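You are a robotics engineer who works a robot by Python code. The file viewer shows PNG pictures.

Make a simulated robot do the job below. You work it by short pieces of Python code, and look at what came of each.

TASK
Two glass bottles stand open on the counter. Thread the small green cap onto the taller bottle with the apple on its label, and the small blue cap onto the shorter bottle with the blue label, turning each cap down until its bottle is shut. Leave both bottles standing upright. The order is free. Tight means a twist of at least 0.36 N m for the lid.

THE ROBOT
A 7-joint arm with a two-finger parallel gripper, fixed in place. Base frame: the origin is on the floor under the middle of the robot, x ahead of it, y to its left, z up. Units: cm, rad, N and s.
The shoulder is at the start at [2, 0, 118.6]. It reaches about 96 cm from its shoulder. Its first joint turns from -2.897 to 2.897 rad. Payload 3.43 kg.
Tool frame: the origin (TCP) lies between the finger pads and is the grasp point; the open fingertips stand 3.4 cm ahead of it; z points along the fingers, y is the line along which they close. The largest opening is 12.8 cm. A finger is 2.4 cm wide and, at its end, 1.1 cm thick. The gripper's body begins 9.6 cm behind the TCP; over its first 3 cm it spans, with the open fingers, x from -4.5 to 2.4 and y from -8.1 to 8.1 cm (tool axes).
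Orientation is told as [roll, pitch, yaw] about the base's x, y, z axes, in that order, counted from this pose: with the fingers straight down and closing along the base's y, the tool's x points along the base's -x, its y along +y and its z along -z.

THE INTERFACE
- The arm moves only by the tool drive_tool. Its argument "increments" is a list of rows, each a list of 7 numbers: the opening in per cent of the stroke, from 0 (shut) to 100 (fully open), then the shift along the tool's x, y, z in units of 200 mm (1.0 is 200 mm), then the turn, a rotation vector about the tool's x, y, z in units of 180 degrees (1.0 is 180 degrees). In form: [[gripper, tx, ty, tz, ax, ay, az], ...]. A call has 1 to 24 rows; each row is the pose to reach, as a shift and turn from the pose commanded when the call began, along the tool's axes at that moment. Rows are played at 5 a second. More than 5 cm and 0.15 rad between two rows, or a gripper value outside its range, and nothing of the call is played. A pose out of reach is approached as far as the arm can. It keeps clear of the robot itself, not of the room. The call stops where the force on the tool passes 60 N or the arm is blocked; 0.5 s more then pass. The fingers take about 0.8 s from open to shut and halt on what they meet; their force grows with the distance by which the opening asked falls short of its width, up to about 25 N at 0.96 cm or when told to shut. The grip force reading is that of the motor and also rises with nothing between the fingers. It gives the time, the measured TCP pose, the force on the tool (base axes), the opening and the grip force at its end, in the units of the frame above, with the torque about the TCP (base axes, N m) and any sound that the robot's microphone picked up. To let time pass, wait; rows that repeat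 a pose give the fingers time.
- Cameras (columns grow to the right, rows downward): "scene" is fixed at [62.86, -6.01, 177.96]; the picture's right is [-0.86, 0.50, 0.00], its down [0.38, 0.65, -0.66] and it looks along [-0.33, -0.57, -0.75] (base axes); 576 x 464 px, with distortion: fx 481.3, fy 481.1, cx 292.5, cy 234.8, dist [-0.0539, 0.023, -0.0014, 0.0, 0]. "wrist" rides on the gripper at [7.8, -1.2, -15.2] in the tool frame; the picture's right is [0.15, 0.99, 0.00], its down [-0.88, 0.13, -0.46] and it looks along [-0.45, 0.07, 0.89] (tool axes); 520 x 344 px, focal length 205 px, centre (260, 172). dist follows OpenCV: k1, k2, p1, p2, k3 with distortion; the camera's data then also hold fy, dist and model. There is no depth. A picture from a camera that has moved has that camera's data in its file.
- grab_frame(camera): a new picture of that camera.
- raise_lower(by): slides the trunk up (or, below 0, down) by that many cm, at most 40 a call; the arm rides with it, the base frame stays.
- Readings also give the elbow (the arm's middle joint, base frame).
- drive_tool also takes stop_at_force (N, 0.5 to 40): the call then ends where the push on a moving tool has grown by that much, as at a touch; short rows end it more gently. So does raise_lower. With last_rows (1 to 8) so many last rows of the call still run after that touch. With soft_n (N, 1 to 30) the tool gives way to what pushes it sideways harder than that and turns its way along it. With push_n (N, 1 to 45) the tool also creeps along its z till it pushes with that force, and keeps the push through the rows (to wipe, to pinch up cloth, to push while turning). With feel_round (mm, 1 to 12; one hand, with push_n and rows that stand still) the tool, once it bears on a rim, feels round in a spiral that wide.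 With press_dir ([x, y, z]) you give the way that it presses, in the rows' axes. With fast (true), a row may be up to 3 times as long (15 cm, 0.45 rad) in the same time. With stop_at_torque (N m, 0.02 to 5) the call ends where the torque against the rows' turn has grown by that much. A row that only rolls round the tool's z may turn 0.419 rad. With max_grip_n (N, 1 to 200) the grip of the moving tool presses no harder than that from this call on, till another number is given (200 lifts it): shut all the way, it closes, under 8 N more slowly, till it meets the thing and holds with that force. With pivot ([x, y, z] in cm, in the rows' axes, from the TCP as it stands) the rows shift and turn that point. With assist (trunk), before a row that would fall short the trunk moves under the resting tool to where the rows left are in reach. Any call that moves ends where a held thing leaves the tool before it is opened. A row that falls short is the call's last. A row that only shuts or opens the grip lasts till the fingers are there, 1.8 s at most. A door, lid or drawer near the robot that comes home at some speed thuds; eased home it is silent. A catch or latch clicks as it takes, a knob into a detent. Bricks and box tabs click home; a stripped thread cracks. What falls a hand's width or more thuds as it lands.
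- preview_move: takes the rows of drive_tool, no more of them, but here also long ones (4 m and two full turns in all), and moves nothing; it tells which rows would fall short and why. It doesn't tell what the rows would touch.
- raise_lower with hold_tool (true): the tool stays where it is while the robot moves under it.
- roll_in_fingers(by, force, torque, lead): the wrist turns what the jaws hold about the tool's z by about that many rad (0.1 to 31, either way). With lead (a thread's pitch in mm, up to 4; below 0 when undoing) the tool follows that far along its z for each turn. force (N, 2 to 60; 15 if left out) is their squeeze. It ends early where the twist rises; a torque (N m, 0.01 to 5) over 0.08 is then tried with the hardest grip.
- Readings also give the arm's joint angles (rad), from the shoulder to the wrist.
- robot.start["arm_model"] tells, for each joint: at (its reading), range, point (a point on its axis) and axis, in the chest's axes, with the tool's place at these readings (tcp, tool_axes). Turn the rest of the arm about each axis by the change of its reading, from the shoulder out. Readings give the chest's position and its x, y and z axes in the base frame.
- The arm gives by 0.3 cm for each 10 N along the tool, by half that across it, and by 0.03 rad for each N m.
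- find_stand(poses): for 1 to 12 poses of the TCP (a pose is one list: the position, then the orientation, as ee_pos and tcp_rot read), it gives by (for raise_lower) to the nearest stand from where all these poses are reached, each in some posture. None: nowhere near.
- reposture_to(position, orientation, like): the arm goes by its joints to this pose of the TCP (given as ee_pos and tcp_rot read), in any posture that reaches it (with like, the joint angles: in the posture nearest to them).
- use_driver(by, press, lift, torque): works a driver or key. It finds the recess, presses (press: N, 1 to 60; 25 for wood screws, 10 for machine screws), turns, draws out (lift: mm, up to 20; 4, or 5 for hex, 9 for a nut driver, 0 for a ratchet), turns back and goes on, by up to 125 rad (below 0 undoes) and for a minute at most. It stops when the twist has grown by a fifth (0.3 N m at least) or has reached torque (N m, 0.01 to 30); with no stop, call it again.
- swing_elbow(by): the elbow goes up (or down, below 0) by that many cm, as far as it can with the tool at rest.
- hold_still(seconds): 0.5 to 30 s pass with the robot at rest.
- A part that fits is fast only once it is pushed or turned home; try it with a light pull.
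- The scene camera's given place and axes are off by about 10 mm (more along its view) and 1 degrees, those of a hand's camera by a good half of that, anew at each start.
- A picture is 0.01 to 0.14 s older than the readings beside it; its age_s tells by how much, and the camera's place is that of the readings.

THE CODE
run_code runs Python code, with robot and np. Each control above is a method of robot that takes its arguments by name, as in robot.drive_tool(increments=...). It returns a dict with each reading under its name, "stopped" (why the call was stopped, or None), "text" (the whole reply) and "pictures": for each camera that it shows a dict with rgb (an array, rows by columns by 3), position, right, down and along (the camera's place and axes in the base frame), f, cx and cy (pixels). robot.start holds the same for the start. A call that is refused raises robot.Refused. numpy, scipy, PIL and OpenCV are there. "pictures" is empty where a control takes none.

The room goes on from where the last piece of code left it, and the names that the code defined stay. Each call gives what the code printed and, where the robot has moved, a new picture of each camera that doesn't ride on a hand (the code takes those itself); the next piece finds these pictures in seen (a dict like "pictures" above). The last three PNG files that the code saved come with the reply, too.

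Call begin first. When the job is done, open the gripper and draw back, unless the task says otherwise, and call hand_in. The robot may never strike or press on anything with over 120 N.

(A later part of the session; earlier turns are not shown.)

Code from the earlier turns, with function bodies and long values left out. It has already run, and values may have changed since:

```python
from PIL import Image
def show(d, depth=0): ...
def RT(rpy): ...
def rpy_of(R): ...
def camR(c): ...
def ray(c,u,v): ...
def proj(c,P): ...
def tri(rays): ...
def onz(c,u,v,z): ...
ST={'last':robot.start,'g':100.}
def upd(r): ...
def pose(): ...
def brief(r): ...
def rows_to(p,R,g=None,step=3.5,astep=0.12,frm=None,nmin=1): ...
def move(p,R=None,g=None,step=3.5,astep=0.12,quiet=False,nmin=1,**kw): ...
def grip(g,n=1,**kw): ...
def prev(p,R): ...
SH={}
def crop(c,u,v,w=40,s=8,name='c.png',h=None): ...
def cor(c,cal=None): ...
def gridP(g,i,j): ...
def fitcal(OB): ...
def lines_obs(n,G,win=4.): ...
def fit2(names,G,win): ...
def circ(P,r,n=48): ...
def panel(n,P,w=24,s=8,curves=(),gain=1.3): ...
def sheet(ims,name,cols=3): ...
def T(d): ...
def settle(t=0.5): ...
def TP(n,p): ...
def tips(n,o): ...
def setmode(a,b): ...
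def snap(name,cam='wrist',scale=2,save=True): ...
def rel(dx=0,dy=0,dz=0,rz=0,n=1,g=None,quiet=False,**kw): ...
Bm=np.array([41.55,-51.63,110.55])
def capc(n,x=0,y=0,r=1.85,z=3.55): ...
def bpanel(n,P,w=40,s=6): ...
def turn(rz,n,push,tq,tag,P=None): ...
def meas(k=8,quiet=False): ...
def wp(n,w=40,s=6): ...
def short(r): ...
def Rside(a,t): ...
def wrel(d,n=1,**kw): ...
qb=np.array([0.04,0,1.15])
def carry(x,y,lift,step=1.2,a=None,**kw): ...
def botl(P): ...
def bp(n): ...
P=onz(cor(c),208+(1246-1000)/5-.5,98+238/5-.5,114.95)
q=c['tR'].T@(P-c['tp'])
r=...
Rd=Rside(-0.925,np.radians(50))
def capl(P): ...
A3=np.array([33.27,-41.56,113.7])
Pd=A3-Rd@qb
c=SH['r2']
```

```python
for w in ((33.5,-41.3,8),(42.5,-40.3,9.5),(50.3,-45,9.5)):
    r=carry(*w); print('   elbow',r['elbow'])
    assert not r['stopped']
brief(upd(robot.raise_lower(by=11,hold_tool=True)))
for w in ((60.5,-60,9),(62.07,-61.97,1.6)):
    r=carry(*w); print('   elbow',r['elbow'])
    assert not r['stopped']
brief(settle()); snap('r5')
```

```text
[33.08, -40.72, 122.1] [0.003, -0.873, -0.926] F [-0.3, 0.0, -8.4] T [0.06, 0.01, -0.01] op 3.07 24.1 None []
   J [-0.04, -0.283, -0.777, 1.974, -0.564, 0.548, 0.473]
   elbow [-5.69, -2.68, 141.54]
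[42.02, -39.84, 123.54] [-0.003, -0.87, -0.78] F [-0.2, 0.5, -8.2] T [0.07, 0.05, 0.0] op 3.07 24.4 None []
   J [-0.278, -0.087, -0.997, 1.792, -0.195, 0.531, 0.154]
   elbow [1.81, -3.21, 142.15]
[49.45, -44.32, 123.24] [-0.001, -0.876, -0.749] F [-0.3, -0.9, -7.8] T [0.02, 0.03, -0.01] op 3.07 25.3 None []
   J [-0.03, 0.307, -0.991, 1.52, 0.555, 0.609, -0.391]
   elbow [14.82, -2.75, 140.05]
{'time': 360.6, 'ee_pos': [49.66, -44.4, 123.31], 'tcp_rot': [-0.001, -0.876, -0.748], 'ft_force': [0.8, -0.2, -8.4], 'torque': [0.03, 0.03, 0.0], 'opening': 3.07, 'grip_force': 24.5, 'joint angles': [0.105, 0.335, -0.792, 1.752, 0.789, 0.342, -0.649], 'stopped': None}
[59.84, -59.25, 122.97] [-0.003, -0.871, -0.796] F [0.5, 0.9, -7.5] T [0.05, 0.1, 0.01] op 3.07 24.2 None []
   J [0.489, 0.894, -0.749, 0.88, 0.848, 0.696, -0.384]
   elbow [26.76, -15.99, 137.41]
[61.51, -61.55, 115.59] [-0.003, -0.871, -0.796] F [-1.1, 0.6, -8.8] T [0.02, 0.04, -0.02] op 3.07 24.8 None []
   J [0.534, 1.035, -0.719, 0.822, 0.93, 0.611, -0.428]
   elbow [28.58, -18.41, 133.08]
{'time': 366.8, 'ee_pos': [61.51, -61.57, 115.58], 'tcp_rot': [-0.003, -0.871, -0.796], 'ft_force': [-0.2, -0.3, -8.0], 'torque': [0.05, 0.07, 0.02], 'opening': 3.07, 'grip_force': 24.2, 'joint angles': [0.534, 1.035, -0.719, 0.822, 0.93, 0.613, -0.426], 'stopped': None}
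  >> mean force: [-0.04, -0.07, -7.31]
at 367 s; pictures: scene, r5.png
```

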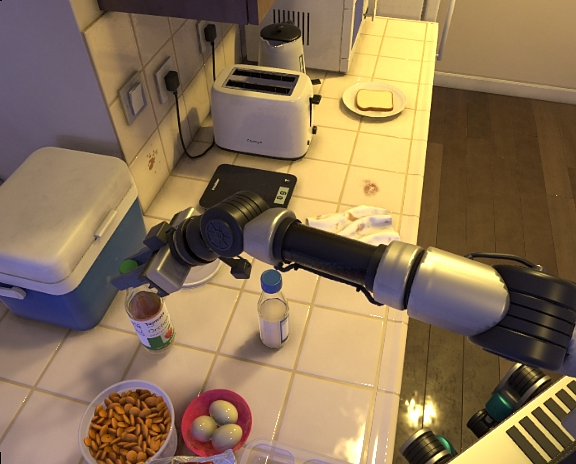

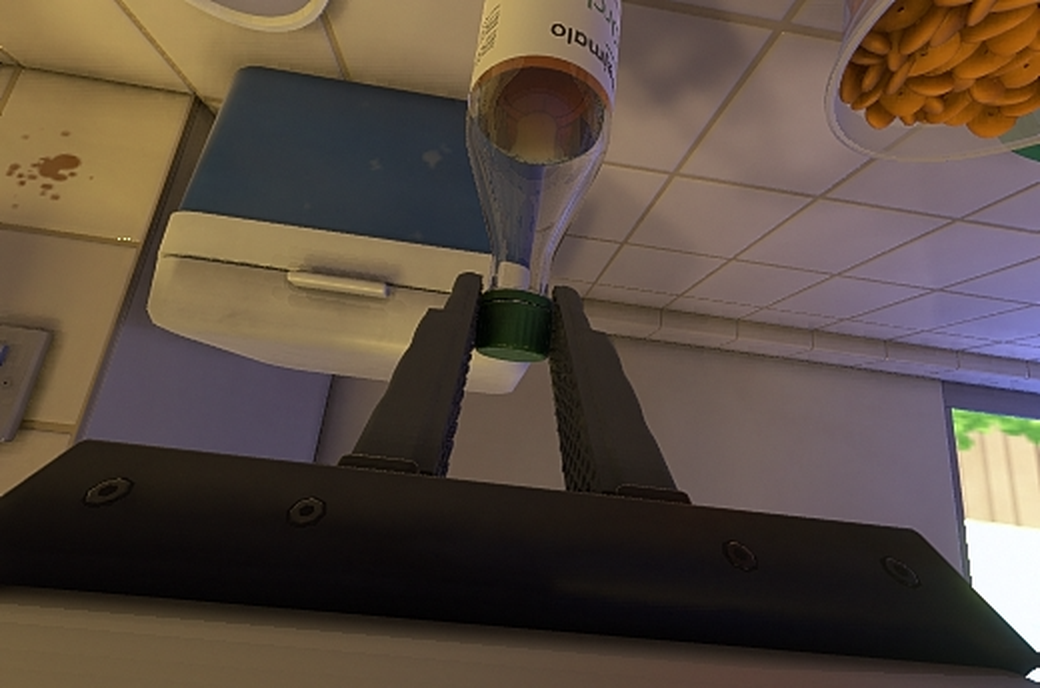

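```python
short(wrel([0,0,-1.6],n=16,stop_at_force=5))
ok=False
for k in range(7):
    r=settle(); print(r['ee_pos'],r['mean force'])
    if r['mean force'][2]>-1.5: ok=True; break
    wrel([0,0,-0.1],n=2)
assert ok
grip(30); grip(55)
short(rel(0,0,-9,n=8,quiet=True)); settle(); snap('r6',save=False)
short(move([45,-48,128],RT([0,-0.5,-0.8]),quiet=True))
short(move([22,-42,130],RT([0,0,-0.6]),g=100,quiet=True))
short(move([2,-44,130],RT([0,0,0]),quiet=True)); brief(settle(2))
snap('sF','scene',scale=2)
a=SH['s0']['rgb'].astype(float); b=SH['sF']['rgb'].astype(float)
d=np.clip(np.abs(a-b*a.mean()/b.mean()).max(2)*3,0,255).astype(np.uint8)
Image.fromarray(d).resize((1152,928)).save('diff.png')
sheet([panel('r6',np.array([62.07,-61.97,113.7]),30,8,gain=1.6),panel('sF',np.array([62.07,-61.97,113.7]),20,12,gain=1.2),panel('sF',Bm,20,12,gain=1.1)],'p1.png')
```

```text
[61.33, -61.43, 114.49] [-0.003, -0.875, -0.798] F [0.6, 0.2, -4.8] T [0.0, -0.04, 0.0] op 3.07 24.5 stopped in row 16: the force on the tool changed by as much as was asked; the commanded pose now lies on the row's line, as far along as the tool got []
[61.33, -61.44, 114.5] [0.07, 0.32, -5.19]
[61.44, -61.29, 114.57] [-0.42, -0.81, -3.83]
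[61.44, -61.33, 114.56] [-0.34, -0.1, -0.74]
{'time': 375.1, 'ee_pos': [61.37, -61.39, 114.59], 'tcp_rot': [-0.001, -0.875, -0.797], 'ft_force': [-0.9, 0.0, -0.4], 'torque': [0.01, 0.01, 0.0], 'opening': 3.86, 'grip_force': 0.0, 'joint angles': [0.529, 1.026, -0.695, 0.864, 0.937, 0.576, -0.457], 'stopped': None}
  >> mean force: [-0.08, -0.11, -1.22]
  >> joints allow a turn about the tool's z of: [3.491, -3.316]
{'time': 375.6, 'ee_pos': [61.37, -61.39, 114.58], 'tcp_rot': [-0.001, -0.875, -0.797], 'ft_force': [0.2, 0.1, 0.3], 'torque': [-0.05, -0.02, -0.05], 'opening': 7.08, 'grip_force': 0.0, 'joint angles': [0.529, 1.028, -0.695, 0.862, 0.937, 0.576, -0.456], 'stopped': None}
  >> mean force: [-0.09, 0.06, 0.09]
  >> joints allow a turn about the tool's z of: [3.491, -3.316]
[56.57, -56.46, 120.12] [-0.004, -0.874, -0.797] F [-0.1, 0.0, -0.3] T [-0.02, -0.01, 0.01] op 7.08 0.1 None []
[45.08, -47.91, 127.99] [0.001, -0.497, -0.798] F [0.3, 0.4, 0.5] T [0.0, -0.02, -0.02] op 7.08 0.1 None []
[21.87, -42.12, 129.94] [0.004, -0.003, -0.602] F [-0.4, 0.5, -0.5] T [0.02, 0.0, 0.03] op 12.76 0.1 None []
[1.95, -44.01, 129.92] [-0.001, 0.003, 0.002] F [0.0, -0.5, 0.4] T [-0.01, 0.0, -0.02] op 12.76 0.0 None []
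{'time': 385.7, 'ee_pos': [1.98, -44.02, 129.92], 'tcp_rot': [0.001, 0.004, 0.002], 'ft_force': [-0.3, -0.5, 0.9], 'torque': [-0.01, 0.0, 0.0], 'opening': 12.76, 'grip_force': 0.0, 'joint angles': [0.789, 0.23, -0.956, 1.442, 0.182, 1.566, -1.735], 'stopped': None}
  >> mean force: [0.0, -0.13, 0.29]
at 386 s; pictures: scene, sF.png, diff.png, p1.png
```

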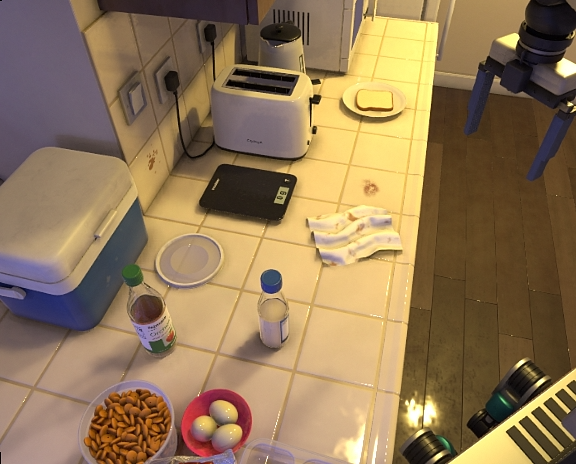

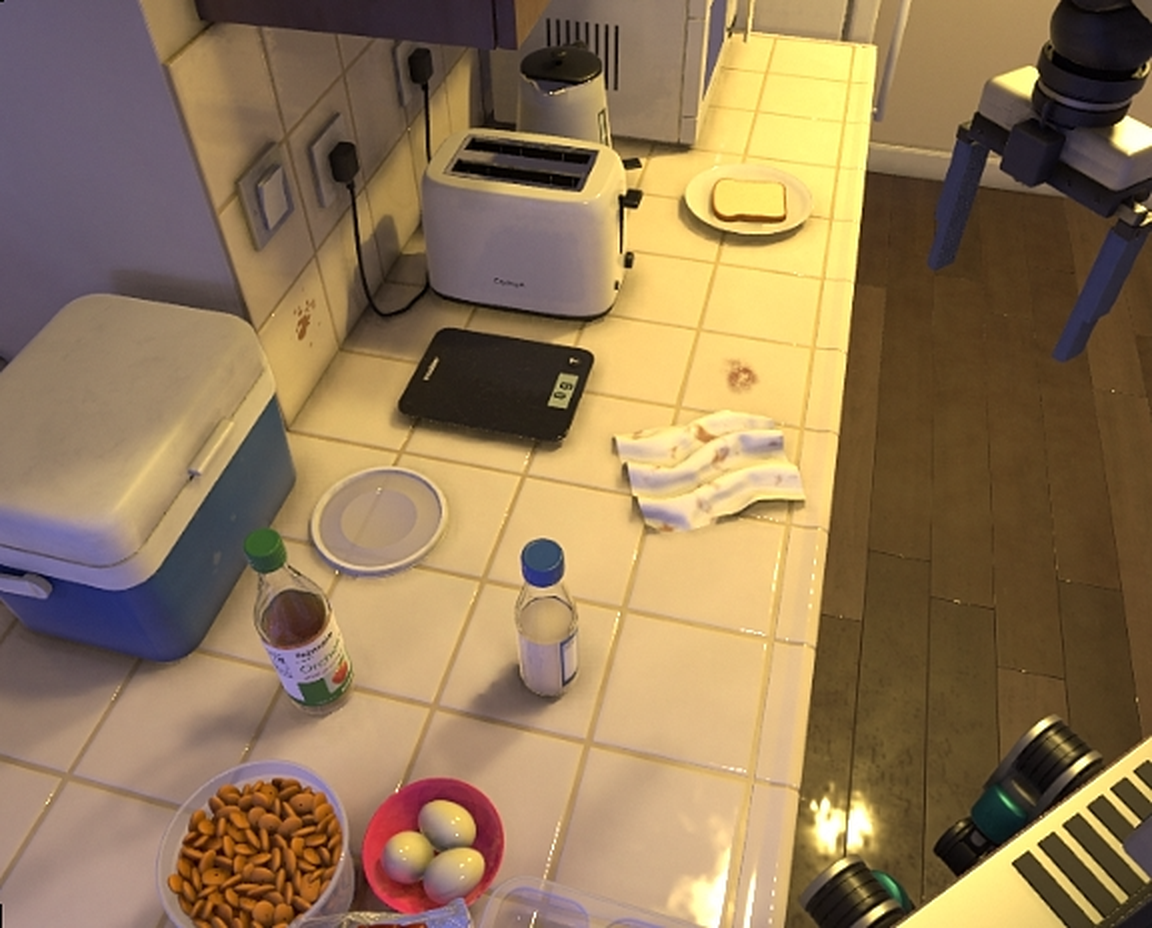

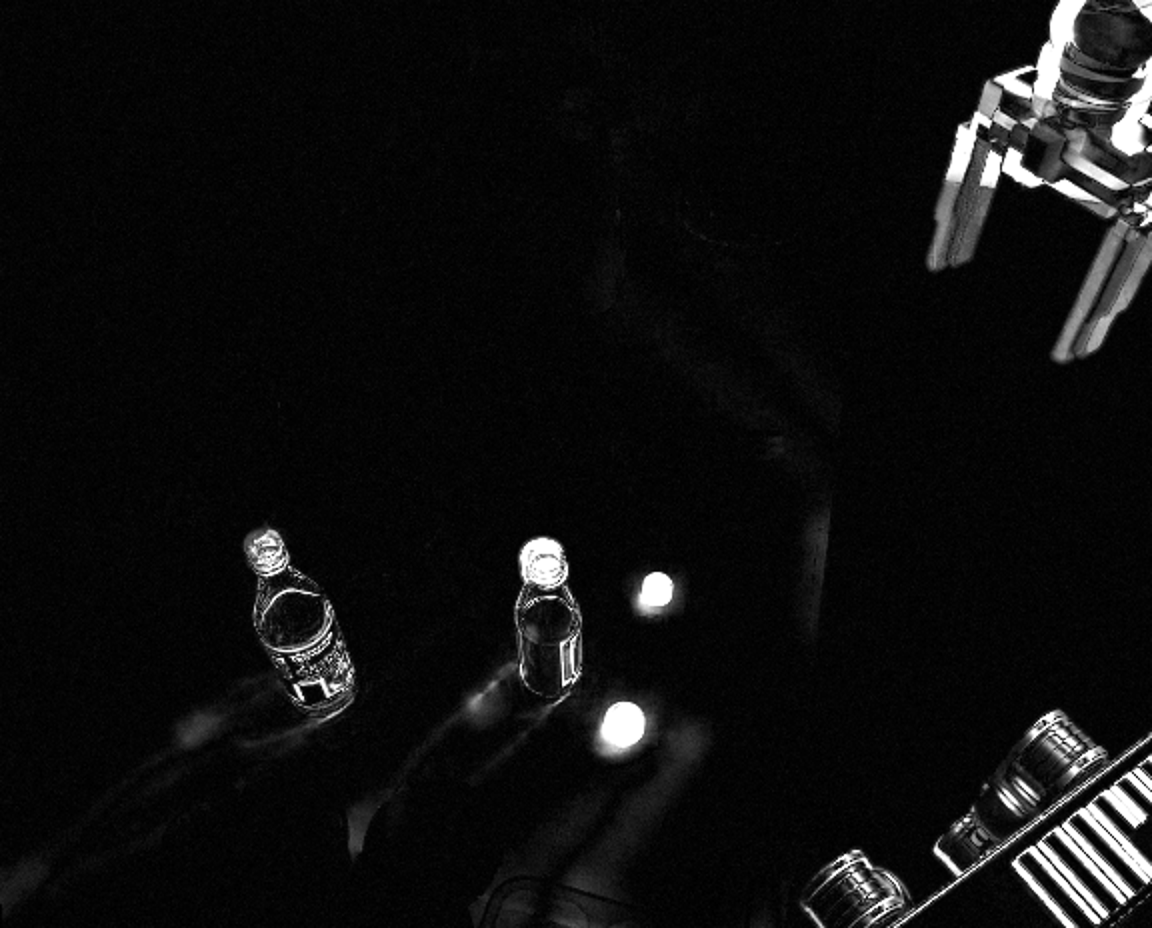

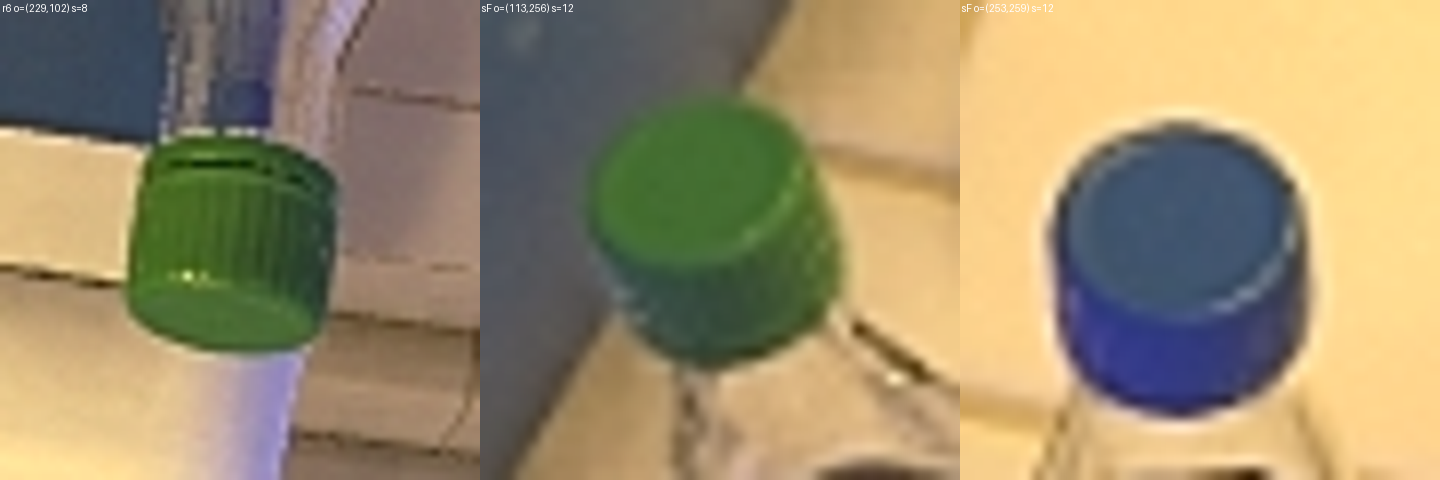

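Request:
hand_in()

```text
Handed in.
```

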